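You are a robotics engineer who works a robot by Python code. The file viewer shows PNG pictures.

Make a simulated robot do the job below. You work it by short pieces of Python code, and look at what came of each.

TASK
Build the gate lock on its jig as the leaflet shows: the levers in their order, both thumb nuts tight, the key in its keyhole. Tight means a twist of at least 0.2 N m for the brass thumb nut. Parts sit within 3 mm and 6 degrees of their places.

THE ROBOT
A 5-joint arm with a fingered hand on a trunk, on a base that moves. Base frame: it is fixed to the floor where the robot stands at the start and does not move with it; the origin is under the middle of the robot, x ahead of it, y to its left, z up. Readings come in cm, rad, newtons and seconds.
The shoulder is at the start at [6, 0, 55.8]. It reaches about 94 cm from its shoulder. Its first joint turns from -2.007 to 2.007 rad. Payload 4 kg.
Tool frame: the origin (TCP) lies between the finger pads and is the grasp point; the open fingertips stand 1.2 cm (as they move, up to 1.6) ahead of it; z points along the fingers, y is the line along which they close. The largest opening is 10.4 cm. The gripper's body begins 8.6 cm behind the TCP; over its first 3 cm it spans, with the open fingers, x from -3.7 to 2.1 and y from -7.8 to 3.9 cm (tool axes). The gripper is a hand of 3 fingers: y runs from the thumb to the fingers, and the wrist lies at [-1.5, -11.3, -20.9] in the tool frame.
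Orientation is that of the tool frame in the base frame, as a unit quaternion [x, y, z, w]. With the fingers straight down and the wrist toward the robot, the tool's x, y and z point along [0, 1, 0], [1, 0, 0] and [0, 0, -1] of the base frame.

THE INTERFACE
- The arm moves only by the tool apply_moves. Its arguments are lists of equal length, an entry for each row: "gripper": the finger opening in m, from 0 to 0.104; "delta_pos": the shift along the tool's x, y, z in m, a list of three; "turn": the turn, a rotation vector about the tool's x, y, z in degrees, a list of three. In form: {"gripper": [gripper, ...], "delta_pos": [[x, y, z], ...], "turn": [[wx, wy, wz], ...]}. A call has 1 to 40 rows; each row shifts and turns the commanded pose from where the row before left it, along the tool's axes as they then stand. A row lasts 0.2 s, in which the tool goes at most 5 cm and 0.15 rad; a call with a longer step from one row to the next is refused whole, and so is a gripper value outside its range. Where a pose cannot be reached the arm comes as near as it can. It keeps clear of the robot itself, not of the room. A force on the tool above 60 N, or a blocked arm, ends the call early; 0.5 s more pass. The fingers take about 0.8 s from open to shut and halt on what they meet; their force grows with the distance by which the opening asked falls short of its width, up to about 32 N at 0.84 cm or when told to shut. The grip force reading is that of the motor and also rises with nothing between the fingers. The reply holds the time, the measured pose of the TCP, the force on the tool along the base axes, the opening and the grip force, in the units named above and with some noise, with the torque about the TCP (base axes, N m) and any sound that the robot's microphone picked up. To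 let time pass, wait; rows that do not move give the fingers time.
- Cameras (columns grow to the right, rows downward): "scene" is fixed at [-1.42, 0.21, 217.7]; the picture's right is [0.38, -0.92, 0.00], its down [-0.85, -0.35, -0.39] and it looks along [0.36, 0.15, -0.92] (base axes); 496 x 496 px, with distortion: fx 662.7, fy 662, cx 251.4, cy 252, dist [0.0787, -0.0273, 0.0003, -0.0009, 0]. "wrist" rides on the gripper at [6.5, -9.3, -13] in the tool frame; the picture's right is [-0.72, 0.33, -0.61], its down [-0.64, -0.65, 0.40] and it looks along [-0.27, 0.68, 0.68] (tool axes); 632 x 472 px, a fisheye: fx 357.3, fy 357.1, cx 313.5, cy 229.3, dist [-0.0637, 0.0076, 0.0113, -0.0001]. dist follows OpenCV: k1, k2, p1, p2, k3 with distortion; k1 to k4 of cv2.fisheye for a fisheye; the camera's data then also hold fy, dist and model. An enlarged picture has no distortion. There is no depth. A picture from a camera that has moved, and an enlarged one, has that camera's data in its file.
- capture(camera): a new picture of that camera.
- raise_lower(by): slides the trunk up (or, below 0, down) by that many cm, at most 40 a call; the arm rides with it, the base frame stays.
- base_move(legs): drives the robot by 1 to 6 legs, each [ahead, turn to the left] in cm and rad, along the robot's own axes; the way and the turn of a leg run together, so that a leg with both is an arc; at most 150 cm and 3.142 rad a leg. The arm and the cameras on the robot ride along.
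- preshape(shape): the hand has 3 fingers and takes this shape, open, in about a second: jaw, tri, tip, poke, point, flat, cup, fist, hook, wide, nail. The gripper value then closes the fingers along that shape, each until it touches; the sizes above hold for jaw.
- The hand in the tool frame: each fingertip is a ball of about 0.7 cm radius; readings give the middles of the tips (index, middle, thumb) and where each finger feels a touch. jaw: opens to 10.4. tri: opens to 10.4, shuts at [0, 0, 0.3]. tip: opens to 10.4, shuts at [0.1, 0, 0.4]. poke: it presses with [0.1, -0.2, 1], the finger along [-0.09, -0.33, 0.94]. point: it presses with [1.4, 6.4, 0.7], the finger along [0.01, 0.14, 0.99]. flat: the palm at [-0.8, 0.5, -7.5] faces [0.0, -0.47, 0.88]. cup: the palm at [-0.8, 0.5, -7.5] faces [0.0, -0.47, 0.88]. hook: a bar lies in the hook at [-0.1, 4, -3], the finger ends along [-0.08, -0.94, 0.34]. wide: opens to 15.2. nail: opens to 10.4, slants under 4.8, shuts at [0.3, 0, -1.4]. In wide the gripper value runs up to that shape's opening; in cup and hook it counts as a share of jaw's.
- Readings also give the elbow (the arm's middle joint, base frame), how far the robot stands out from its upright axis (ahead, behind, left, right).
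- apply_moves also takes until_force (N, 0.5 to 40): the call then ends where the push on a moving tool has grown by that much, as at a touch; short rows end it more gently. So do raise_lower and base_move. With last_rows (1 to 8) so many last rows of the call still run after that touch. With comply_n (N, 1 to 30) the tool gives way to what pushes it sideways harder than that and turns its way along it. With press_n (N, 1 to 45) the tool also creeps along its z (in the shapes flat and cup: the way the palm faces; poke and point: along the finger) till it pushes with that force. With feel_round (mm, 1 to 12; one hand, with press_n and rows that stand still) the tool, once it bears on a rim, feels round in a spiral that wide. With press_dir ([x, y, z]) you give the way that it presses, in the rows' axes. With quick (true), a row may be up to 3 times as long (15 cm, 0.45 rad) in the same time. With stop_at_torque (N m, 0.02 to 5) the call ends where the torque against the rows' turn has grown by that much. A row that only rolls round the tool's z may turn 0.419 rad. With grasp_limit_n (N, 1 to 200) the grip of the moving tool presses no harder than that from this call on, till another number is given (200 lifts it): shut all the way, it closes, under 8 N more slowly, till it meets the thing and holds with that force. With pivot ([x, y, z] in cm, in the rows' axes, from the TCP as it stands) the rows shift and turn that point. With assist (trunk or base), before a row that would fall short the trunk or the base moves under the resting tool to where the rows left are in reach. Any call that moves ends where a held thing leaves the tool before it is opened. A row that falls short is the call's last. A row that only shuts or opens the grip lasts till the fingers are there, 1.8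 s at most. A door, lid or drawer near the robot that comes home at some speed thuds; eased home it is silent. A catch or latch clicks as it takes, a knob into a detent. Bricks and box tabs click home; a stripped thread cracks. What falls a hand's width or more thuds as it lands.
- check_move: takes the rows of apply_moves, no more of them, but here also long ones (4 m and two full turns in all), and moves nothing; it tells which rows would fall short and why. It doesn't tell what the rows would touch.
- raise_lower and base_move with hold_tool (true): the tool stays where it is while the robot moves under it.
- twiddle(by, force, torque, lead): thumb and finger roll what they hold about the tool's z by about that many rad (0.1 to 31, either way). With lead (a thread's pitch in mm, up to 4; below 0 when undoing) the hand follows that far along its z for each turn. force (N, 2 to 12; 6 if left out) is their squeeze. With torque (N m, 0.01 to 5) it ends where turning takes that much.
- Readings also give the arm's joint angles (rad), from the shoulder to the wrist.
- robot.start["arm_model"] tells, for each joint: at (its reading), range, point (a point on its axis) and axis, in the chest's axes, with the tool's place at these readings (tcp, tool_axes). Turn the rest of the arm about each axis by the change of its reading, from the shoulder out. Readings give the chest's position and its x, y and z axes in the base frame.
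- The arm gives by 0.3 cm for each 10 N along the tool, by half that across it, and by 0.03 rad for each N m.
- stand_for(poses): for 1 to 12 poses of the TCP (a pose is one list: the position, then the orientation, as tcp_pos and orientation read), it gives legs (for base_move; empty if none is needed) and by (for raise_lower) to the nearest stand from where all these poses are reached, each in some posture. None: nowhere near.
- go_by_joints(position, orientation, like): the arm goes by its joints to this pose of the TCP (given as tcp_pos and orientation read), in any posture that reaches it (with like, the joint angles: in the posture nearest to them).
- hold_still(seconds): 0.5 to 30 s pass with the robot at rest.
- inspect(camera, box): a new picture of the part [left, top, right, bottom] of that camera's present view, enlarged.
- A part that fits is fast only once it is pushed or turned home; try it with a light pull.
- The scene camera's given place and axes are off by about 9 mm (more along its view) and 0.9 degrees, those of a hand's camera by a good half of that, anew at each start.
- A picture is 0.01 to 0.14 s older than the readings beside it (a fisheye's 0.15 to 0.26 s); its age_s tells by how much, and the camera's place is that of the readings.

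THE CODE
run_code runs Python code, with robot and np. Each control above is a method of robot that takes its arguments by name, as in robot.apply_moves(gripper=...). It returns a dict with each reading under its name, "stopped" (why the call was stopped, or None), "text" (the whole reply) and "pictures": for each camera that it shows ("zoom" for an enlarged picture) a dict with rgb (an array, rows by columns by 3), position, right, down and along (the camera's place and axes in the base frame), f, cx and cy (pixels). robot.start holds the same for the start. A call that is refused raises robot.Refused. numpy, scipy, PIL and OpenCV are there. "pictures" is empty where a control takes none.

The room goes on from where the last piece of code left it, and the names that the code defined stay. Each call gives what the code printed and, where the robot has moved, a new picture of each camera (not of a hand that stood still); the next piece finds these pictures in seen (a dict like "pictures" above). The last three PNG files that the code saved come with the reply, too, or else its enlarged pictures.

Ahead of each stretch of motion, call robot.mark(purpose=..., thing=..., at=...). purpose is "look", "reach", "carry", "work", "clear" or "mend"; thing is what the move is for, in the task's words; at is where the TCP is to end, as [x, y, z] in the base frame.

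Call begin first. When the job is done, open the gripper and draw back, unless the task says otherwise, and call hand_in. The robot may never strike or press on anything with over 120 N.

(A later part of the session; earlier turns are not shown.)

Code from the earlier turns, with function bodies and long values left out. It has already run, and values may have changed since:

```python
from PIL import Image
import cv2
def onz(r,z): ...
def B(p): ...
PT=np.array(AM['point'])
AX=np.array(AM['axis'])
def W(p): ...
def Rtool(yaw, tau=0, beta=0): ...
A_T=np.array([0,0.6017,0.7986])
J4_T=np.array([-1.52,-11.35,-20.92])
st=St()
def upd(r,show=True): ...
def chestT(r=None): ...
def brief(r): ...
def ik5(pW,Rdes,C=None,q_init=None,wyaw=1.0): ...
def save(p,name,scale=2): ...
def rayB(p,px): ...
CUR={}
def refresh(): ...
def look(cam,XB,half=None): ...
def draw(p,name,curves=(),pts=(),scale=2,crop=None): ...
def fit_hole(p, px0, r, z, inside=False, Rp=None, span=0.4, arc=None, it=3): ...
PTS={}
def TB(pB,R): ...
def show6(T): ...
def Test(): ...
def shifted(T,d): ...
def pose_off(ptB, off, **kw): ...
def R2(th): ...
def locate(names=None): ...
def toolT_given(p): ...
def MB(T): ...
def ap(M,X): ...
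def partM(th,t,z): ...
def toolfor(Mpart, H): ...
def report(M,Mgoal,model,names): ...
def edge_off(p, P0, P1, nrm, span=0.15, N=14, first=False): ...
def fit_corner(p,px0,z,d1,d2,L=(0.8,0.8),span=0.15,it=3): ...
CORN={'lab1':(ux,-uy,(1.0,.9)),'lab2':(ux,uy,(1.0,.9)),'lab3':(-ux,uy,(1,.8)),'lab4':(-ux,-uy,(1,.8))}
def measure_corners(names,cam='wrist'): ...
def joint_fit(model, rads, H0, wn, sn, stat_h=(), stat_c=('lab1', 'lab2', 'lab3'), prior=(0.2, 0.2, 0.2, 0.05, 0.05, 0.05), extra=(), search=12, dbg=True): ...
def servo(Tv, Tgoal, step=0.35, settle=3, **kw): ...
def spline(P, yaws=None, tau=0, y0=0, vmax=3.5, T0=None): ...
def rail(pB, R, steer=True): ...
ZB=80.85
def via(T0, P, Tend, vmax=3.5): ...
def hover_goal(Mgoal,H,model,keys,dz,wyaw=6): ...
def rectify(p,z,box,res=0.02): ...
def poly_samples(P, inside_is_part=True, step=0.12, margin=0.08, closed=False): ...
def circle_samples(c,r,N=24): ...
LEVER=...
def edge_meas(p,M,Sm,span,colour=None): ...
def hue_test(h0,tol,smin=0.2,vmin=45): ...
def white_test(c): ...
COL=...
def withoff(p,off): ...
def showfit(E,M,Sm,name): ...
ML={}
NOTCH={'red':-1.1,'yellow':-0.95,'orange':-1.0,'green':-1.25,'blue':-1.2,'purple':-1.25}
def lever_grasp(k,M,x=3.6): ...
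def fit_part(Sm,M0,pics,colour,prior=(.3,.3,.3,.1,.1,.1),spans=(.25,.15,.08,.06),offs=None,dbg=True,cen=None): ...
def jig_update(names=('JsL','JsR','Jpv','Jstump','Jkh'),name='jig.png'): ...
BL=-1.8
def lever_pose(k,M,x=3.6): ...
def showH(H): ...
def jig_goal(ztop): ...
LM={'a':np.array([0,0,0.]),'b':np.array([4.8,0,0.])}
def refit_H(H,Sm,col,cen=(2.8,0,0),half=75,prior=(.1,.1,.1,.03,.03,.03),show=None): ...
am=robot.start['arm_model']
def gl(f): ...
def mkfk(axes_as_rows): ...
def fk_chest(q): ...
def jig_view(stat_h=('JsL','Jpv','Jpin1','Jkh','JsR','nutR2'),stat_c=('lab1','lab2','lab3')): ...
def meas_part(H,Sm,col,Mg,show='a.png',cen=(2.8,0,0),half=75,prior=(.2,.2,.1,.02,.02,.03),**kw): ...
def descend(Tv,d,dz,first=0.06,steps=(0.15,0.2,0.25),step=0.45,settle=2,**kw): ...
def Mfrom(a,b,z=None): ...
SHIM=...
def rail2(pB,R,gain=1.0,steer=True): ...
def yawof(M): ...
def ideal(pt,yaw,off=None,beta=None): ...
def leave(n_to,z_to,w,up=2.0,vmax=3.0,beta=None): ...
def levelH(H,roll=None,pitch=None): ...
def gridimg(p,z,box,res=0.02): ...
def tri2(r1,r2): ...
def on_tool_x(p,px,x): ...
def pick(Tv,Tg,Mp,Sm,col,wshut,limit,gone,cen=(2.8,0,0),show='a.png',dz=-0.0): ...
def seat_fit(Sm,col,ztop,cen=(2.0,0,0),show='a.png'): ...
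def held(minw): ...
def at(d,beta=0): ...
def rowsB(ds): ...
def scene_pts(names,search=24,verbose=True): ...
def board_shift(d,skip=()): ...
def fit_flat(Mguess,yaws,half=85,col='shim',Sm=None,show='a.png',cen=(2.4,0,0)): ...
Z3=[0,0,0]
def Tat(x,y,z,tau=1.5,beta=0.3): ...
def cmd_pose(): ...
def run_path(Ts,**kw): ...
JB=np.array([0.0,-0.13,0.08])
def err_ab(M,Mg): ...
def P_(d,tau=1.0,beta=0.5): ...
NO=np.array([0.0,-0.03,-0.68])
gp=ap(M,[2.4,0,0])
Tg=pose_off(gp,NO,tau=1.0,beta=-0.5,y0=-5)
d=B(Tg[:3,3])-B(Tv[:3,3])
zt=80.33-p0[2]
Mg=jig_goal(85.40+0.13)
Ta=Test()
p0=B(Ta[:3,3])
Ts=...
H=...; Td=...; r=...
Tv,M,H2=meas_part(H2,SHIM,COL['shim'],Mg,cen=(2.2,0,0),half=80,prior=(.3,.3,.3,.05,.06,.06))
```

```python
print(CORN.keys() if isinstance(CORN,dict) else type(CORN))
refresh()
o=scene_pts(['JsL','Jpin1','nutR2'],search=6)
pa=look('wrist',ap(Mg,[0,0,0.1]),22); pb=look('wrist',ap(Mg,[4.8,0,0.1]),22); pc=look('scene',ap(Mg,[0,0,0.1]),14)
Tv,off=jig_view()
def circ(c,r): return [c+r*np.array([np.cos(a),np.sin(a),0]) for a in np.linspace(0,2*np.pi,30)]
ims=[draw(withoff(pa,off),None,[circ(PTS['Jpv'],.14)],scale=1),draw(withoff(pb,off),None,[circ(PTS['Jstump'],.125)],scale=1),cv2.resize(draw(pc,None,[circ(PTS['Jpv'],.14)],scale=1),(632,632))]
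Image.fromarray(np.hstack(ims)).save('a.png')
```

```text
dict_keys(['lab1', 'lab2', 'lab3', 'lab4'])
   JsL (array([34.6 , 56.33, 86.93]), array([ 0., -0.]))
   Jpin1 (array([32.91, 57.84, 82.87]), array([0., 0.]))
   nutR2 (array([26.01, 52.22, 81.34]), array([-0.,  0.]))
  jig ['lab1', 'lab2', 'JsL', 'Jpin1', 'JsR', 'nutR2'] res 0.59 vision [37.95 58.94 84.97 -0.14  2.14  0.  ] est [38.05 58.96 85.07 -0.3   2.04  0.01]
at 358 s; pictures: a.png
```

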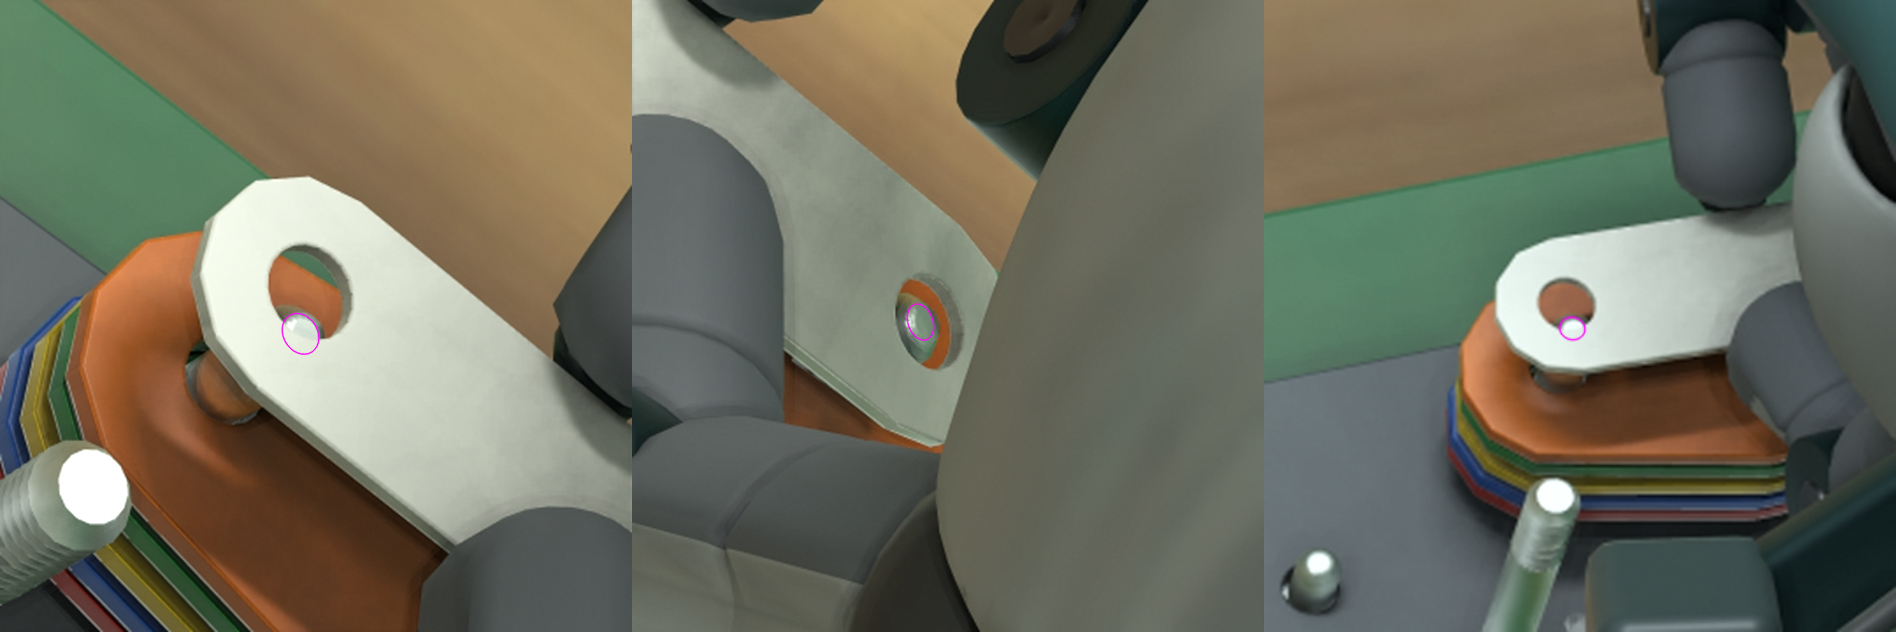

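```python
paw=withoff(pa,off); pbw=withoff(pb,off)
fa=fit_hole(paw,np.array([310,292.]),0.32,85.75,0,span=0.5,it=4); fb=fit_hole(pbw,np.array([928-632,320.]),0.32,85.75,0,span=0.5,it=4); fc=fit_hole(pc,np.array([302,304.])*496/632,0.32,85.75,0,span=0.5,it=4)
print(fa,fb,fc)
print(tri2(rayB(paw,fa[0]),rayB(pc,fc[0])))
for z in (85.55,85.7,85.85):
    a=onz(rayB(paw,fa[0]),z); b=onz(rayB(pbw,fb[0]),z); c=onz(rayB(pc,fc[0]),z)
    print(z,'a wrist',(a-PTS['Jpv'])[:2],'a scene',(c-PTS['Jpv'])[:2],'b wrist',(b-PTS['Jstump'])[:2],'len',np.linalg.norm(a-b))
print(st.r['touch'],st.r['fingertips'])
```

```text
(array([310.17, 291.31]), np.float64(0.320473413048318), 0.0042901652751694, 1.0) (array([298.09, 320.41]), np.float64(0.3251010381903721), 0.009033696378167838, 0.925) (array([237.02, 237.99]), np.float64(0.3192197554738833), 0.0017774292258412039, 0.85)
(array([35.73, 59.25, 85.4 ]), np.float64(0.04347624747719428))
85.55 a wrist [-0.12  0.19] a scene [-0.03  0.23] b wrist [-0.03 -0.05] len 4.8616554445824605
85.7 a wrist [-0.17  0.09] a scene [-0.07  0.16] b wrist [-0.14 -0.15] len 4.802055071803926
85.85 a wrist [-0.22 -0.02] a scene [-0.11  0.09] b wrist [-0.24 -0.26] len 4.742454699025398
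[[-0.12, 0.7, -0.86], None, [-0.09, -0.78, -0.71]] [[0.31, 1.36, -1.36], [-0.9, -0.23, -5.7], [0.3, -1.41, -1.54]]
at 358 s; pictures: none, as the robot has not moved
```

```python
r=upd(robot.hold_still(seconds=0.5))
Hx=H2.copy(); Hx=levelH(Hx,roll=0,pitch=-1.5); Hx[:3,3]=[2.4,0.1,-0.72]
Tv,M,H2=meas_part(Hx,SHIM,COL['shim'],Mg,cen=(2.2,0,0),half=80,prior=(.3,.3,.2,.03,.04,.06))
```

```text
t 358.6 tcpB [38.12 58.92 85.06] ytb [-0.29  2.05  0.05] F [ 0.72 -0.37 -0.4 ] w 1.22 gf 4.9 base [36.01  5.76] 0.73 stop None
    mean force: [0.02, 0.03, 0.21] | fingertips: [[0.31, 1.36, -1.36], [-0.9, -0.23, -5.7], [0.3, -1.41, -1.54]] | touch: [[-0.11, 0.73, -0.85], -, [-0.12, -0.79, -0.76]]
  jig ['lab1', 'lab2', 'JsL', 'Jpin1', 'JsR', 'nutR2'] res 0.57 vision [38.07 59.04 84.96 -0.17  2.08 -0.01] est [38.05 58.97 85.08 -0.3   2.04 -0.11]
  edges [101, 58] of 128 inl 0.94 med 0.32 pos [35.65 59.06 85.79] rot [ 2.04  0.69 -1.27]
  part rot [ 2.04  0.69 -1.27] goal yaw 1.17 {'a': [-0.085, 0.111, 0.26], 'b': [-0.086, -0.094, 0.203]}
  H [ 2.44  0.01 -0.75] [ 2.07 -1.39 -1.1 ]
at 359 s; pictures: scene, wrist, a.png
```

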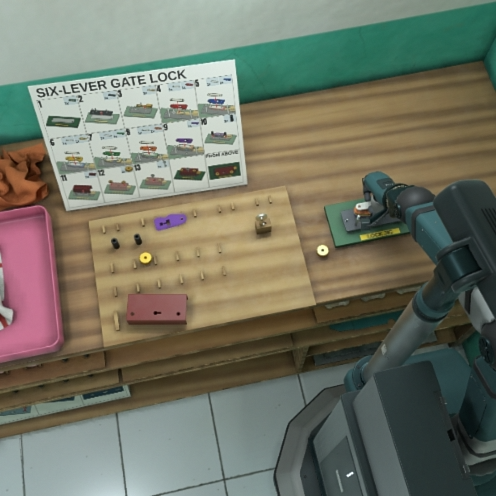

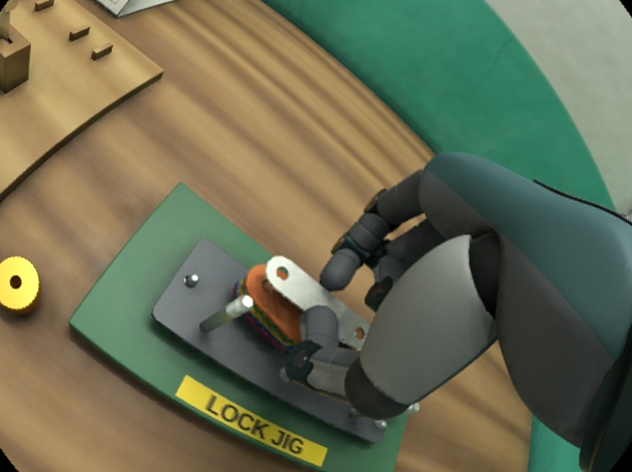

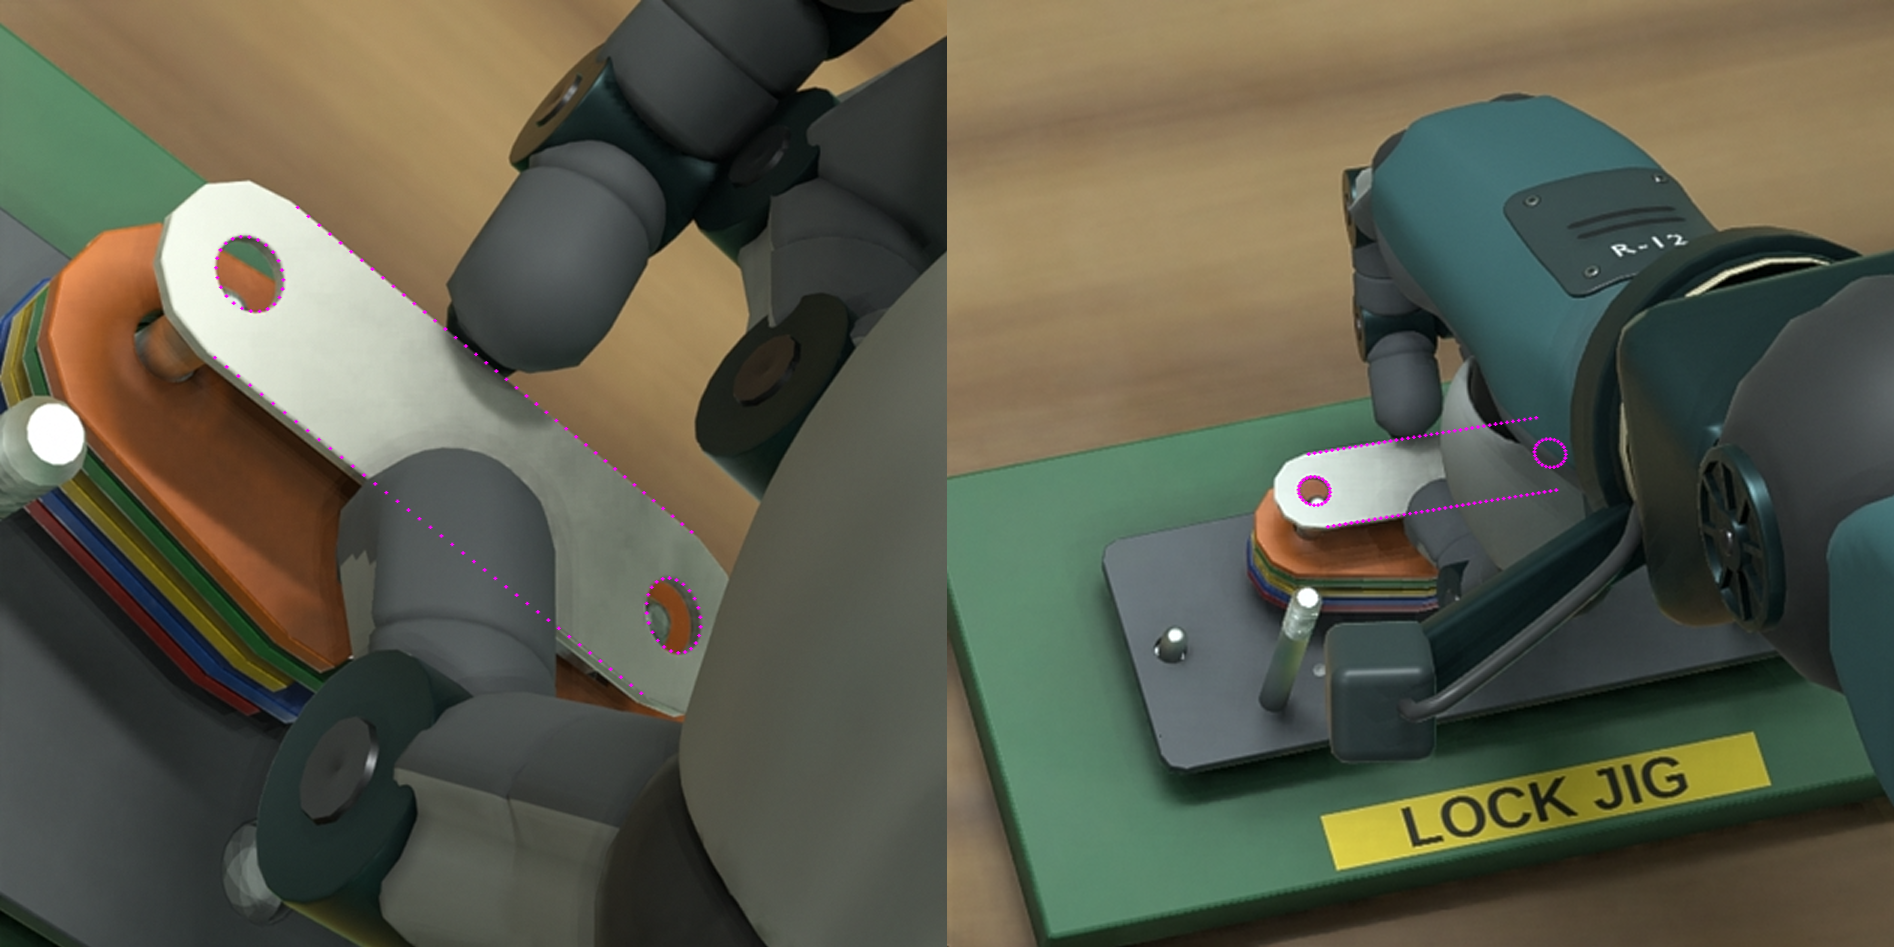

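```python
Th=hover_goal(Mg,levelH(H2,roll=0),LM,['a','b'],0.13); print(show6(Th))
r=servo(Tv,Th,settle=4)
Tv,M,H2=meas_part(H2,SHIM,COL['shim'],Mg,cen=(2.2,0,0),half=80,prior=(.2,.2,.1,.03,.03,.03),show='b.png')
e=err_ab(M,Mg); m=e.mean(0)
if np.abs(m[:2]).max()<0.1 and abs(e[0,1]-e[1,1])<0.12:
    r=descend(Tv,-m[:2]*0.8,85.53+m[2]-84.75,first=max(0.02,e[:,2].min()-0.04),until_force=2.5)
    Tv,M=seat_fit(SHIM,COL['shim'],84.8,cen=(2.2,0,0))
```

```text
[38.18 59.04 84.91  2.24  0.17 -0.02]
t 359.9 tcpB [38.22 58.99 84.99] ytb [2.07 0.41 0.21] F [ 0.44 -0.06 -0.2 ] w 1.22 gf 4.9 base [36.01  5.76] 0.73 stop None
    mean force: [0.09, -0.11, -0.11] | fingertips: [[0.31, 1.36, -1.36], [-0.9, -0.23, -5.7], [0.3, -1.41, -1.54]] | touch: [[-0.15, 0.7, -0.87], -, [-0.11, -0.72, -0.67]] | joints allow a turn about the tool's z of: [0.0, 0.0]
  jig ['lab1', 'lab2', 'JsL', 'Jpin1', 'JsR', 'nutR2'] res 0.93 vision [38.16 59.01 84.91  2.18  0.32  0.16] est [38.2  58.97 85.    2.11  0.31  0.13]
  edges [99, 55] of 128 inl 0.94 med 0.26 pos [35.74 58.96 85.63] rot [ 2.47 -1.42  0.82]
  part rot [ 2.47 -1.42  0.82] goal yaw 1.17 {'a': [-0.0, 0.007, 0.104], 'b': [-0.001, -0.023, 0.223]}
  H [ 2.43  0.04 -0.71] [ 2.64 -1.73 -1.37]
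t 361.5 tcpB [38.3  58.88 84.28] ytb [2.07 0.41 0.21] F [ 0.43 -1.14  0.4 ] w 0.0 gf 1.1 base [36.01  5.76] 0.73 stop stopped in row 6: the held thing left the tool; the commanded pose is now the measured one
    fingertips: [[0.42, 0.63, -1.33], [-0.96, -0.42, -4.71], [0.26, -0.84, -1.57]] | joints allow a turn about the tool's z of: [0.0, 0.0] | stopped in row 6: the held thing left the tool; the commanded pose is now the measured one
  jig ['lab1', 'lab2', 'JsL', 'Jpin1', 'JsR'] res 0.69 vision [38.21 58.97 84.13  2.1   0.29  0.42] est [38.27 58.96 84.25  1.99  0.31  0.19]
  part rot [ 0.24 -2.3  -2.55] goal yaw 1.17 {'a': [0.04, 0.013, 84.521], 'b': [0.032, -0.298, 84.714]}
at 362 s; pictures: scene, wrist, b.png, a.png
```

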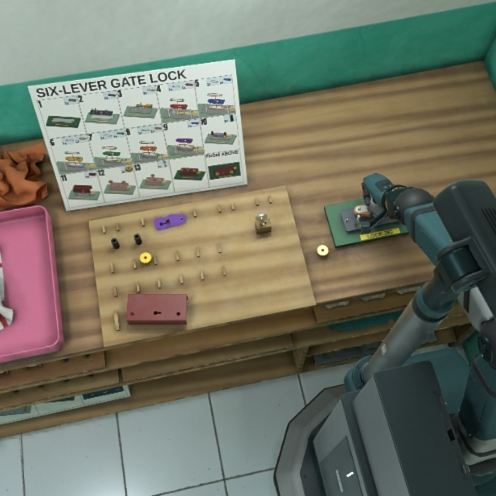

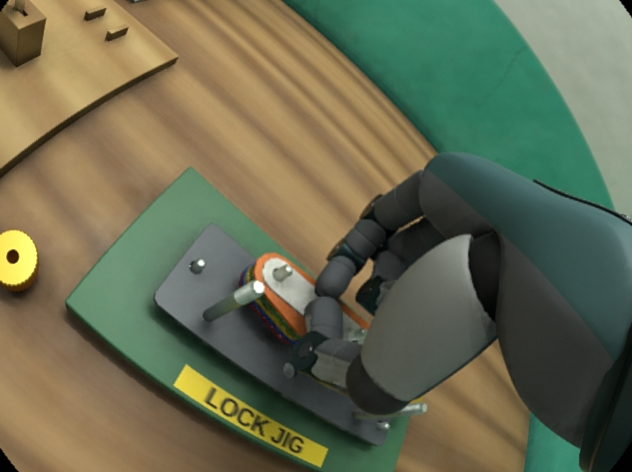

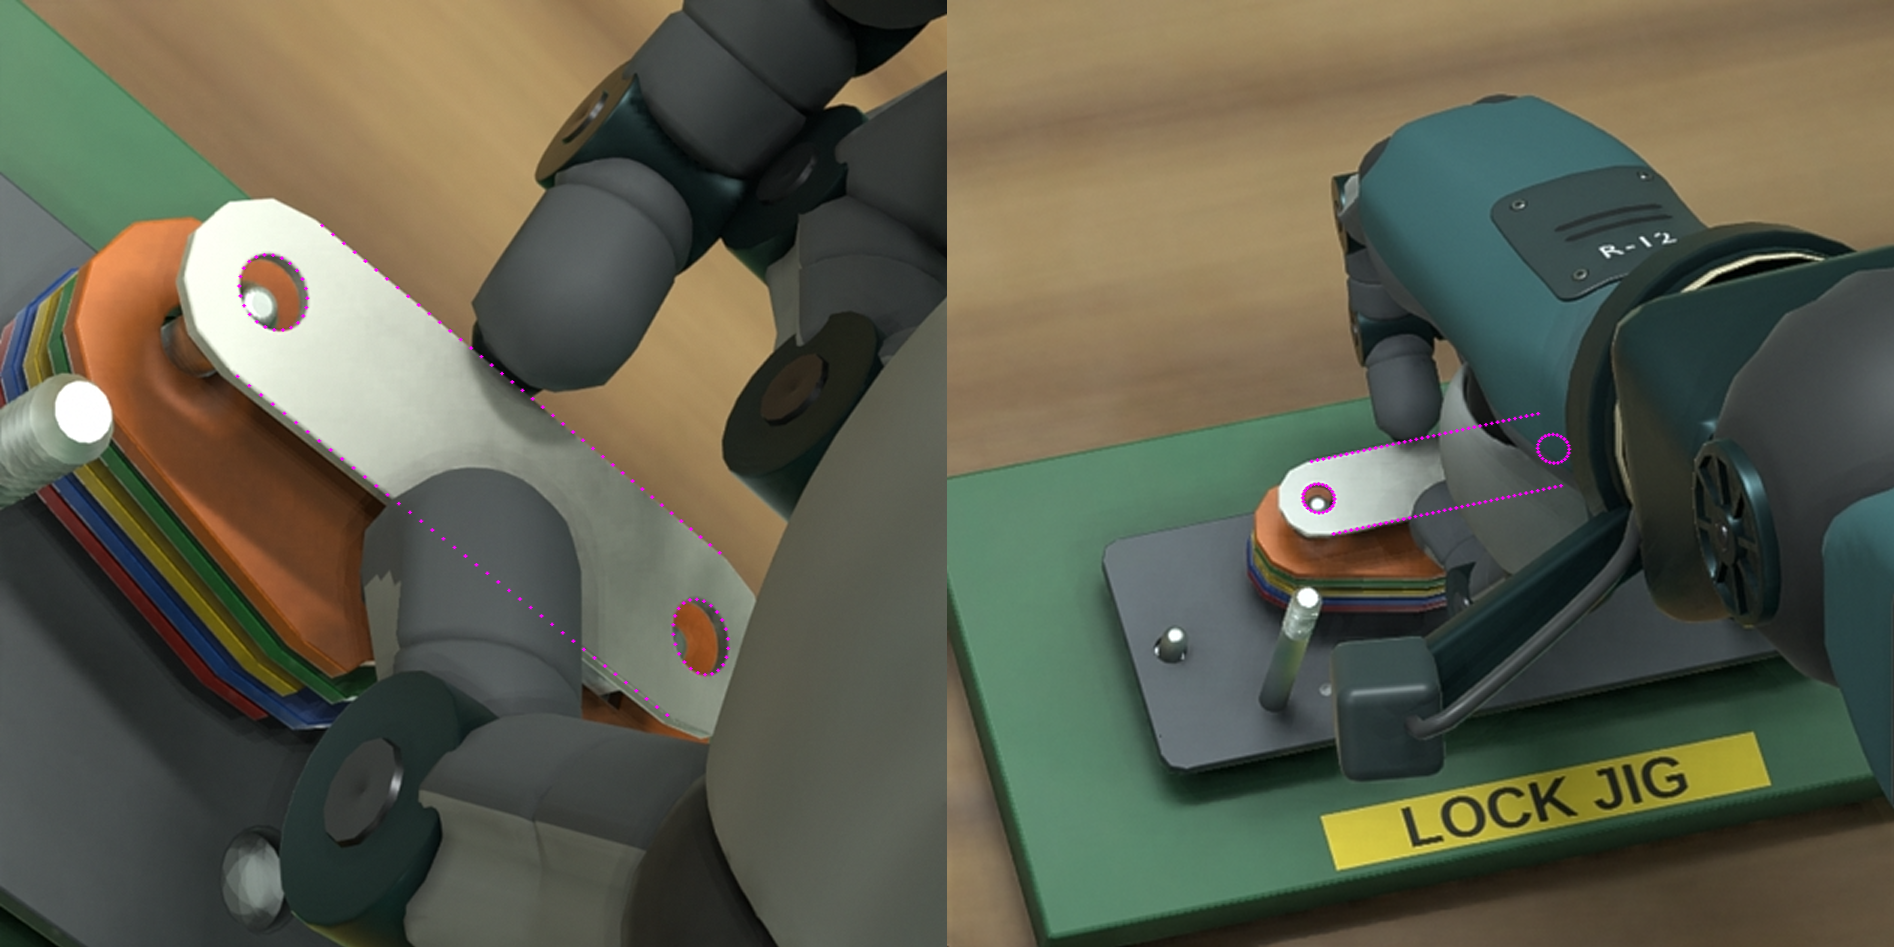

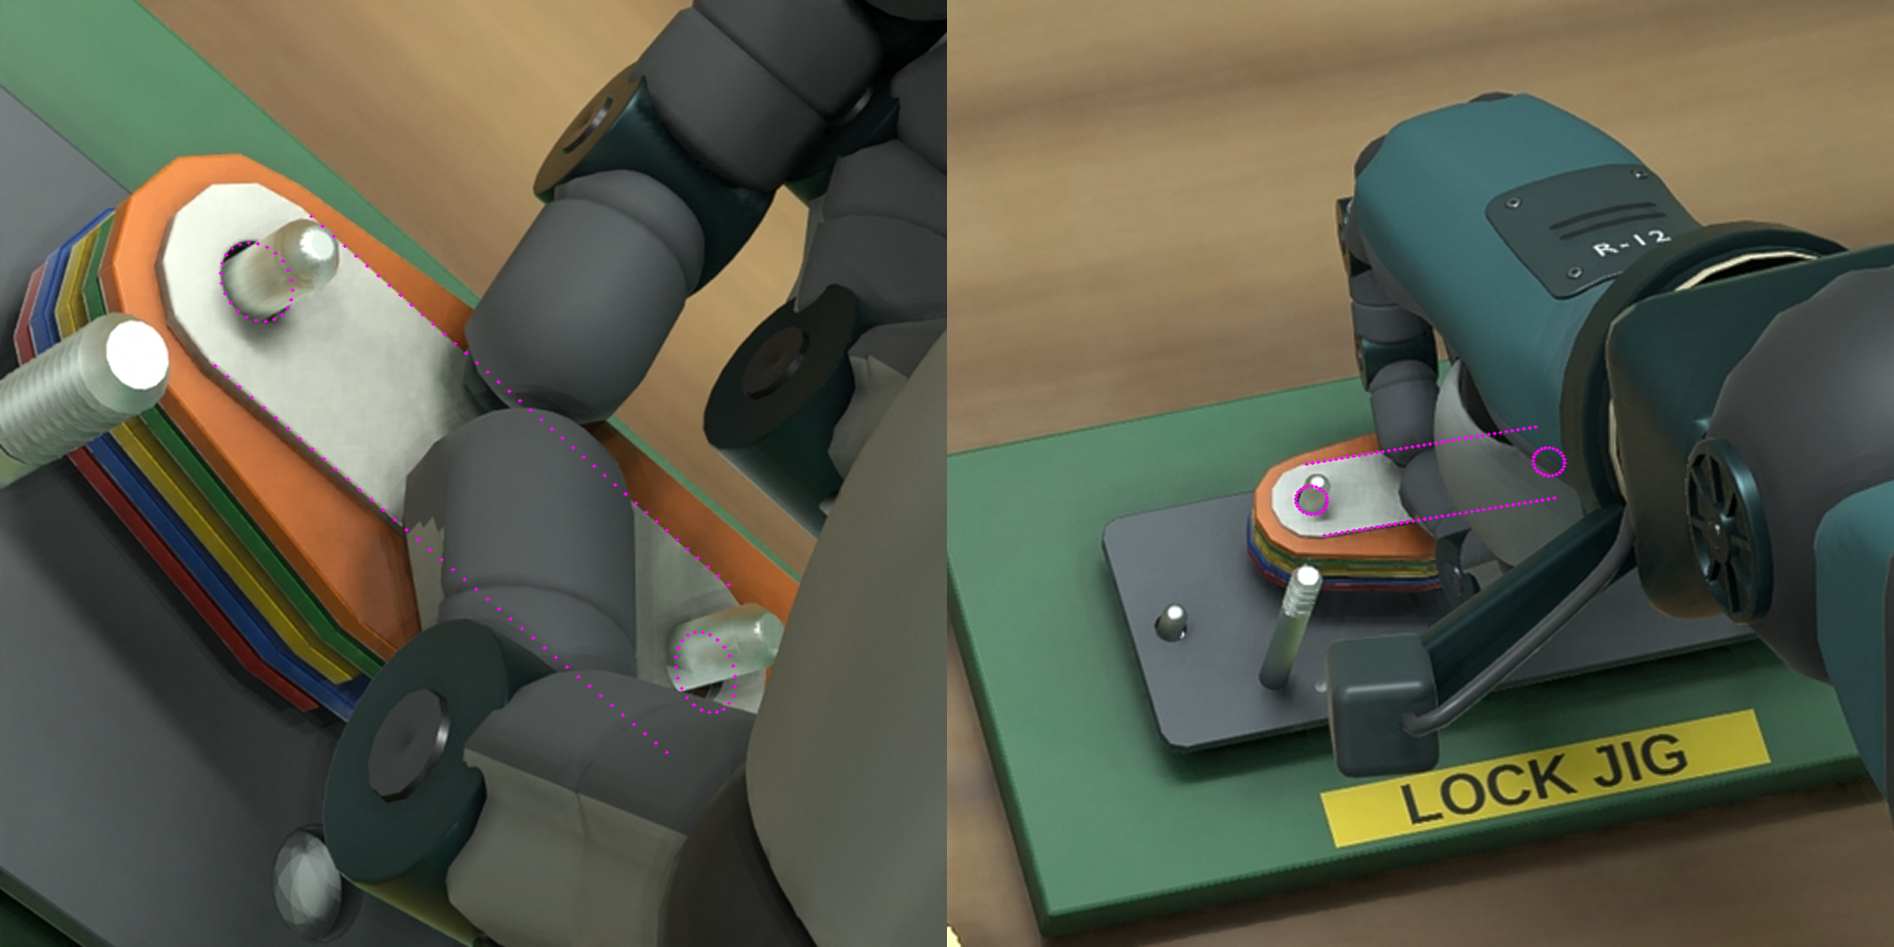

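```python
print(am['range'],am['at']); print(np.round(PT,1) if not isinstance(PT,dict) else PT); print(np.round(AX,2)); print(A_T,J4_T); print(st.r['joint angles'])
C0=chestT()
def flip_ik(pB,dz,shu=None,tau=0,beta=BL):
    C=C0.copy(); C[2,3]+=dz; best=None
    R=Rtool(180,tau,beta)
    for q5 in (np.pi-0.05,-np.pi+0.05):
        q=np.array(st.r['joint angles']); q[5]=1.8; q[6]=q5; q[3]=1.0; q[1]=0.5
        q,T=ik5(W(pB),R,C=C,q_init=q); print(dz,q.round(2),show6(T))
for dz in (0,10,15,20): flip_ik(np.array([39.6,59.1,86.3]),dz)
```

```text
[[-1.95477, 1.95477], [-0.31416, 2.70526], [0.0, 0.0], [0.03491, 2.56563], [0.0, 0.0], [-2.00713, 2.00713], [-3.00197, 3.00197]] [-1.25053, -0.30997, 0.0, 0.76166, 0.0, 1.04772, 0.09983]
[[  6.    0.  -10. ]
 [  6.    0.    0. ]
 [  5.   -3.    9.7]
 [  3.9  -6.5  33.5]
 [  4.4  -5.   45.3]
 [  7.7   5.   67. ]
 [  9.9  11.7  67.5]]
[[ 0.    0.   -1.  ]
 [-0.95  0.31  0.  ]
 [ 0.    0.    0.  ]
 [-0.95  0.31  0.  ]
 [ 0.    0.    0.  ]
 [-0.95  0.31  0.  ]
 [ 0.31  0.95  0.07]]
[0.  0.6 0.8] [ -1.52 -11.35 -20.92]
[-1.6, 0.208, 0.0, 1.965, 0.0, 0.326, 0.009]
0 [-1.64  0.94  0.    0.73  0.    2.15  3.2 ] [  39.6    59.1    86.3  -178.23    2.1    -1.67]
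0 [-1.64  0.94  0.    0.73  0.    2.15 -3.08] [  39.6    59.1    86.3  -178.23    2.1    -1.67]
10 [-1.64  1.    0.    0.9   0.    1.91  3.2 ] [  39.6    59.1    86.3  -178.23    2.1    -1.67]
10 [-1.64  1.    0.    0.9   0.    1.91 -3.08] [  39.6    59.1    86.3  -178.23    2.1    -1.67]
15 [-1.64  1.06  0.    0.93  0.    1.82  3.2 ] [  39.6    59.1    86.3  -178.23    2.1    -1.67]
15 [-1.64  1.06  0.    0.93  0.    1.82 -3.08] [  39.6    59.1    86.3  -178.23    2.1    -1.67]
20 [-1.64  1.14  0.    0.93  0.    1.75  3.2 ] [  39.6    59.1    86.3  -178.23    2.1    -1.67]
20 [-1.64  1.14  0.    0.93  0.    1.75 -3.08] [  39.6    59.1    86.3  -178.23    2.1    -1.67]
at 362 s; pictures: none, as the robot has not moved
```

```python
robot.mark(purpose='clear',thing='shim',at=(st.r['tcp_pos']+np.array([0,0,5.])).tolist())
refresh(); ps=look('scene',ap(ML['purple'],[2.6,0,0]),42)
Mp,E=fit_part(LEVER,ML['purple'],[ps],COL['purple'],prior=(.2,.2,.02,.02,.01,.05)); ML['purple']=Mp.copy()
yP=yawof(Mp)%360-180; print(yP)
gx=3.2; gpp=ap(Mp,[gx,-0.15,0]); gpp=np.array([gpp[0],66.9,81.765]); BP=-0.5; TP=-3.3
Rp=Rtool(yP,TP,BP); Ti=TB(gpp-B(Rp@np.array([0,0,0.33])),Rp)
r=leave(64.2,89.6,0.0,up=2.5,beta=0)
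robot.mark(purpose='reach',thing='purple lever',at=Ti[:3,3].tolist())
r=rail2(B(Ti[:3,3]),Ti[:3,:3])
jig_update()
r=upd(robot.preshape(shape='jaw'))
pc_=ap(Mp,[gx,-0.95,0]); print(pc_)
Tg=pose_off([pc_[0],pc_[1],81.875],[0,2.75,1.15],tau=0,beta=0.8); print(show6(Tg))
r=run_path(via(Test(),[],shifted(Tg,[0,0,1.2]),vmax=1.0),grip=0.035,settle=3)
Tv,off=locate()
save(look('wrist',ap(Mp,[3.0,0,0.3]),90),'a.png')
```

```text
edges [162] of 162 inl 0.98 med 0.17 pos [-3.53 66.11 81.73] rot [ -27.26    1.72 -175.68]
4.3172212957364025
t 363.0 tcpB [38.31 64.11 89.77] ytb [2.07 0.1  0.05] F [ 0.73  0.35 -0.5 ] w 0.0 gf 4.5 base [36.    5.77] 0.73 stop None
    fingertips: [[0.39, 0.52, -1.33], [-0.82, -0.33, -5.72], [0.32, -0.79, -1.45]] | joints allow a turn about the tool's z of: [0.0, 0.0]
  rail -47.54 -0.026 (np.float64(-47.54), np.float64(-47.18))
t 365.9 tcpB [-6.77 64.22 89.81] ytb [0.13 0.26 0.01] F [ 1.03  0.62 -0.4 ] w 0.0 gf 5.0 base [-11.18   5.82] -1.25 stop None
    fingertips: [[0.39, 0.52, -1.33], [-0.82, -0.33, -5.72], [0.32, -0.79, -1.45]]
   JsL [34.61 56.3  86.93] moved [ 0.01 -0.02]
   JsR [44.22 56.4  86.93] moved [ 0.   -0.01]
   Jpv [35.75 58.92 85.38] moved [-0.   -0.03]
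   Jstump not seen
   Jkh [39.4  56.55 82.32] moved [ 0.   -0.02]
t 366.8 tcpB [-6.94 64.08 89.8 ] ytb [0.13 0.26 0.01] F [0.5  0.02 0.3 ] w 9.47 gf 0.1 base [-11.2    5.82] -1.25 stop None
    fingertips: [[0.52, 5.47, 0.42], [-1.1, 5.2, 0.42], [-0.02, -5.67, 0.29]]
[-6.79 66.71 82.07]
[-6.79 63.97 83.06  0.07 -0.    0.8 ]
t 370.0 tcpB [-6.61 63.94 84.22] ytb [-0.13  0.08  0.82] F [ 0.72 -0.37 -1.1 ] w 3.52 gf 0.1 base [-11.2    5.82] -1.25 stop None
    mean force: [0.02, 0.33, 0.12] | fingertips: [[0.55, 2.55, 0.4], [-1.04, 2.51, 0.36], [0.0, -2.53, 0.36]] | joints allow a turn about the tool's z of: [0.0, 0.0]
  loc 3 res 1.2 vision [-6.79 63.84 84.33 -0.04  0.12  1.  ] est [-6.7  63.99 84.25 -0.11  0.1   0.94]
at 370 s; pictures: scene, wrist, jig.png, a.png
```

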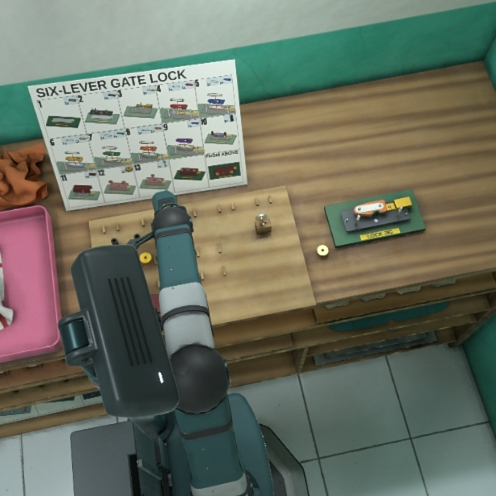

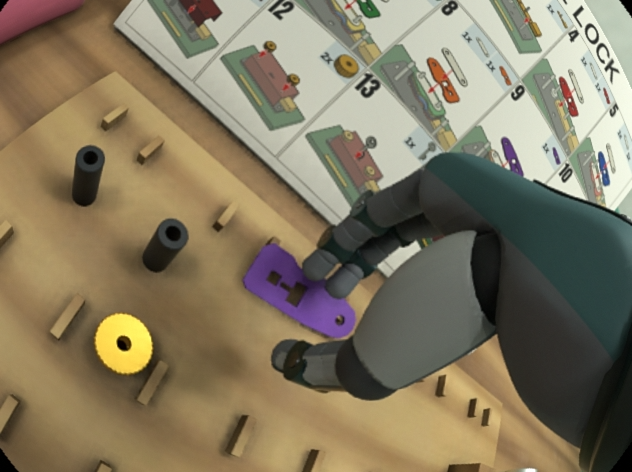

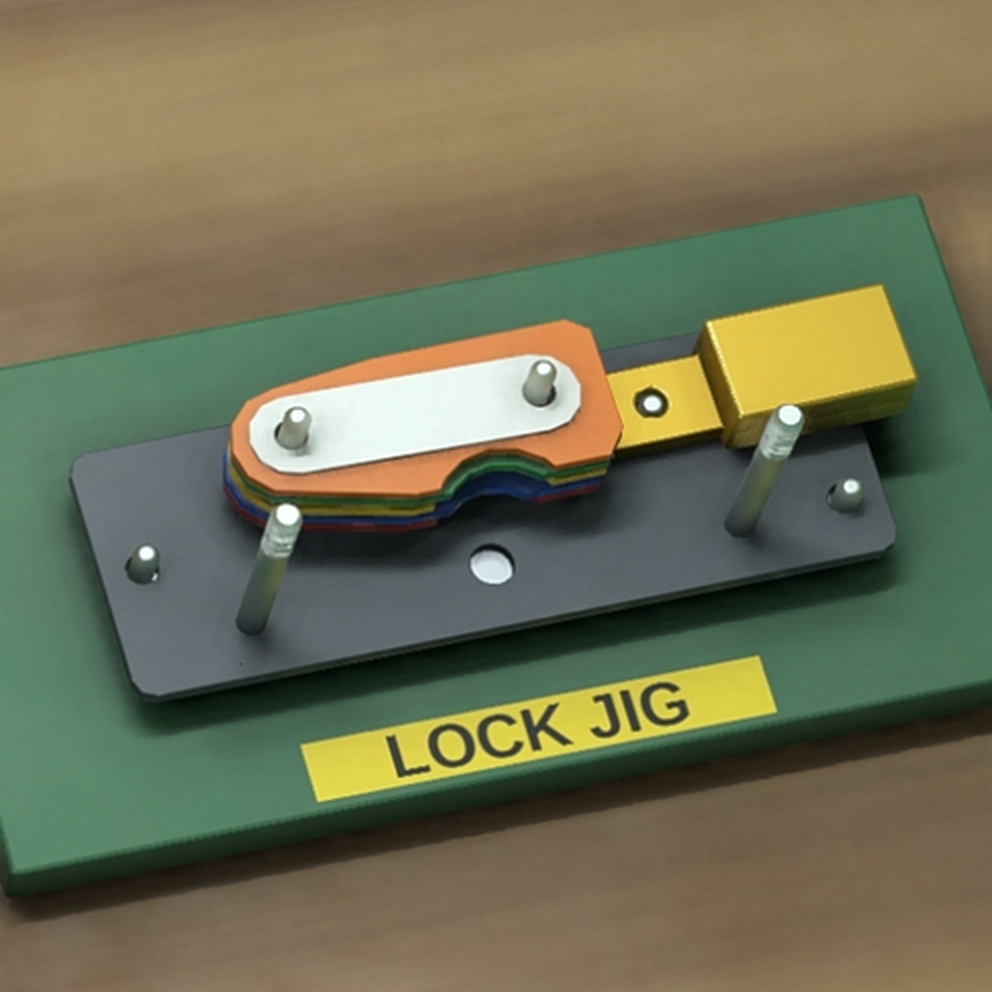

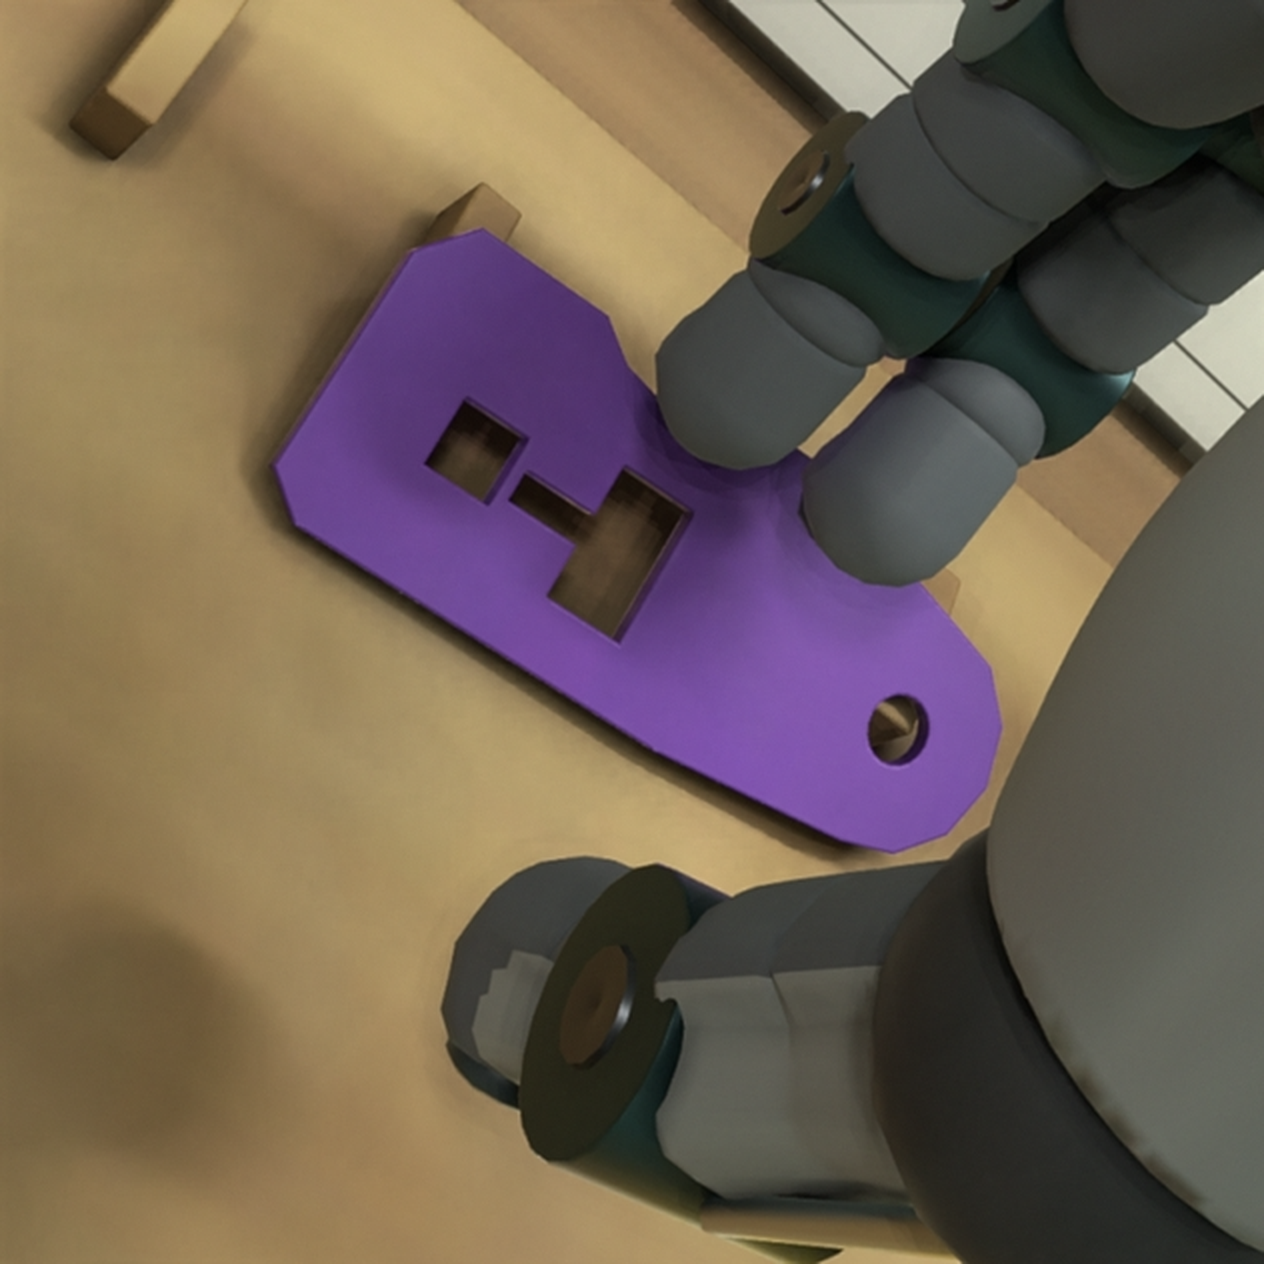

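```python
import inspect as _ins, time
refresh(); brief(st.r)
save(CUR['wrist'],'w.png',2); save(CUR['scene'],'s.png',2)
pw=look('wrist',ap(Mp,[2.8,0,0]),75); save(pw,'z.png',1)
print(show6(Tv),show6(Tg),gx,TP,BP,yP); print(LEVER.keys() if isinstance(LEVER,dict) else type(LEVER)); print(NOTCH, COL.keys()); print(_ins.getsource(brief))
print(st.r.keys()); print(st.r['joint angles']); print(LM)
```

```text
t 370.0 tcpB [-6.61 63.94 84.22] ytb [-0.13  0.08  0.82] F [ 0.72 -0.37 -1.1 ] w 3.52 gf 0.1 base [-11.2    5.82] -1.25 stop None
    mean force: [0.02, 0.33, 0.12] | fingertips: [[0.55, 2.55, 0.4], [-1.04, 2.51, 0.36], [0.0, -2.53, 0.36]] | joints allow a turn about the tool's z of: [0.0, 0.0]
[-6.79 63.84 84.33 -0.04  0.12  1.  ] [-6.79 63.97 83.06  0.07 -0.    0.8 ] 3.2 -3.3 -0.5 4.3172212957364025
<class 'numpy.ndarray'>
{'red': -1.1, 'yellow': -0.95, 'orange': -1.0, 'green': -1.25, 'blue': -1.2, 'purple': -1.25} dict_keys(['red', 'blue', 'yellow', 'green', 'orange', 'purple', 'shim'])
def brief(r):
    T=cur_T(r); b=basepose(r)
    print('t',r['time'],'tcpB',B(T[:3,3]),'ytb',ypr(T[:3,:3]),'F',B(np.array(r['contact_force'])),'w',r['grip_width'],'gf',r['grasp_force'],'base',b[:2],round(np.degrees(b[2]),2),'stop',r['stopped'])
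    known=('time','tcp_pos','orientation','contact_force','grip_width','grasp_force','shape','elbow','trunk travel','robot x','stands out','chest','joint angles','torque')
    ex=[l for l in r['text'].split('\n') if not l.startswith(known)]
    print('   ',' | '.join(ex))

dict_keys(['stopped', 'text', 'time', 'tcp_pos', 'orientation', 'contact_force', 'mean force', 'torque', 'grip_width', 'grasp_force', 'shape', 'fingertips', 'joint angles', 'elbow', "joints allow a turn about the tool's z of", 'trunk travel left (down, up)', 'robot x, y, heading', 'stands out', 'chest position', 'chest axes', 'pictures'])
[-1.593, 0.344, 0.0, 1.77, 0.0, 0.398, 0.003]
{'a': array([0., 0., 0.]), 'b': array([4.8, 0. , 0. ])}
at 370 s; pictures: w.png, s.png, z.png
```

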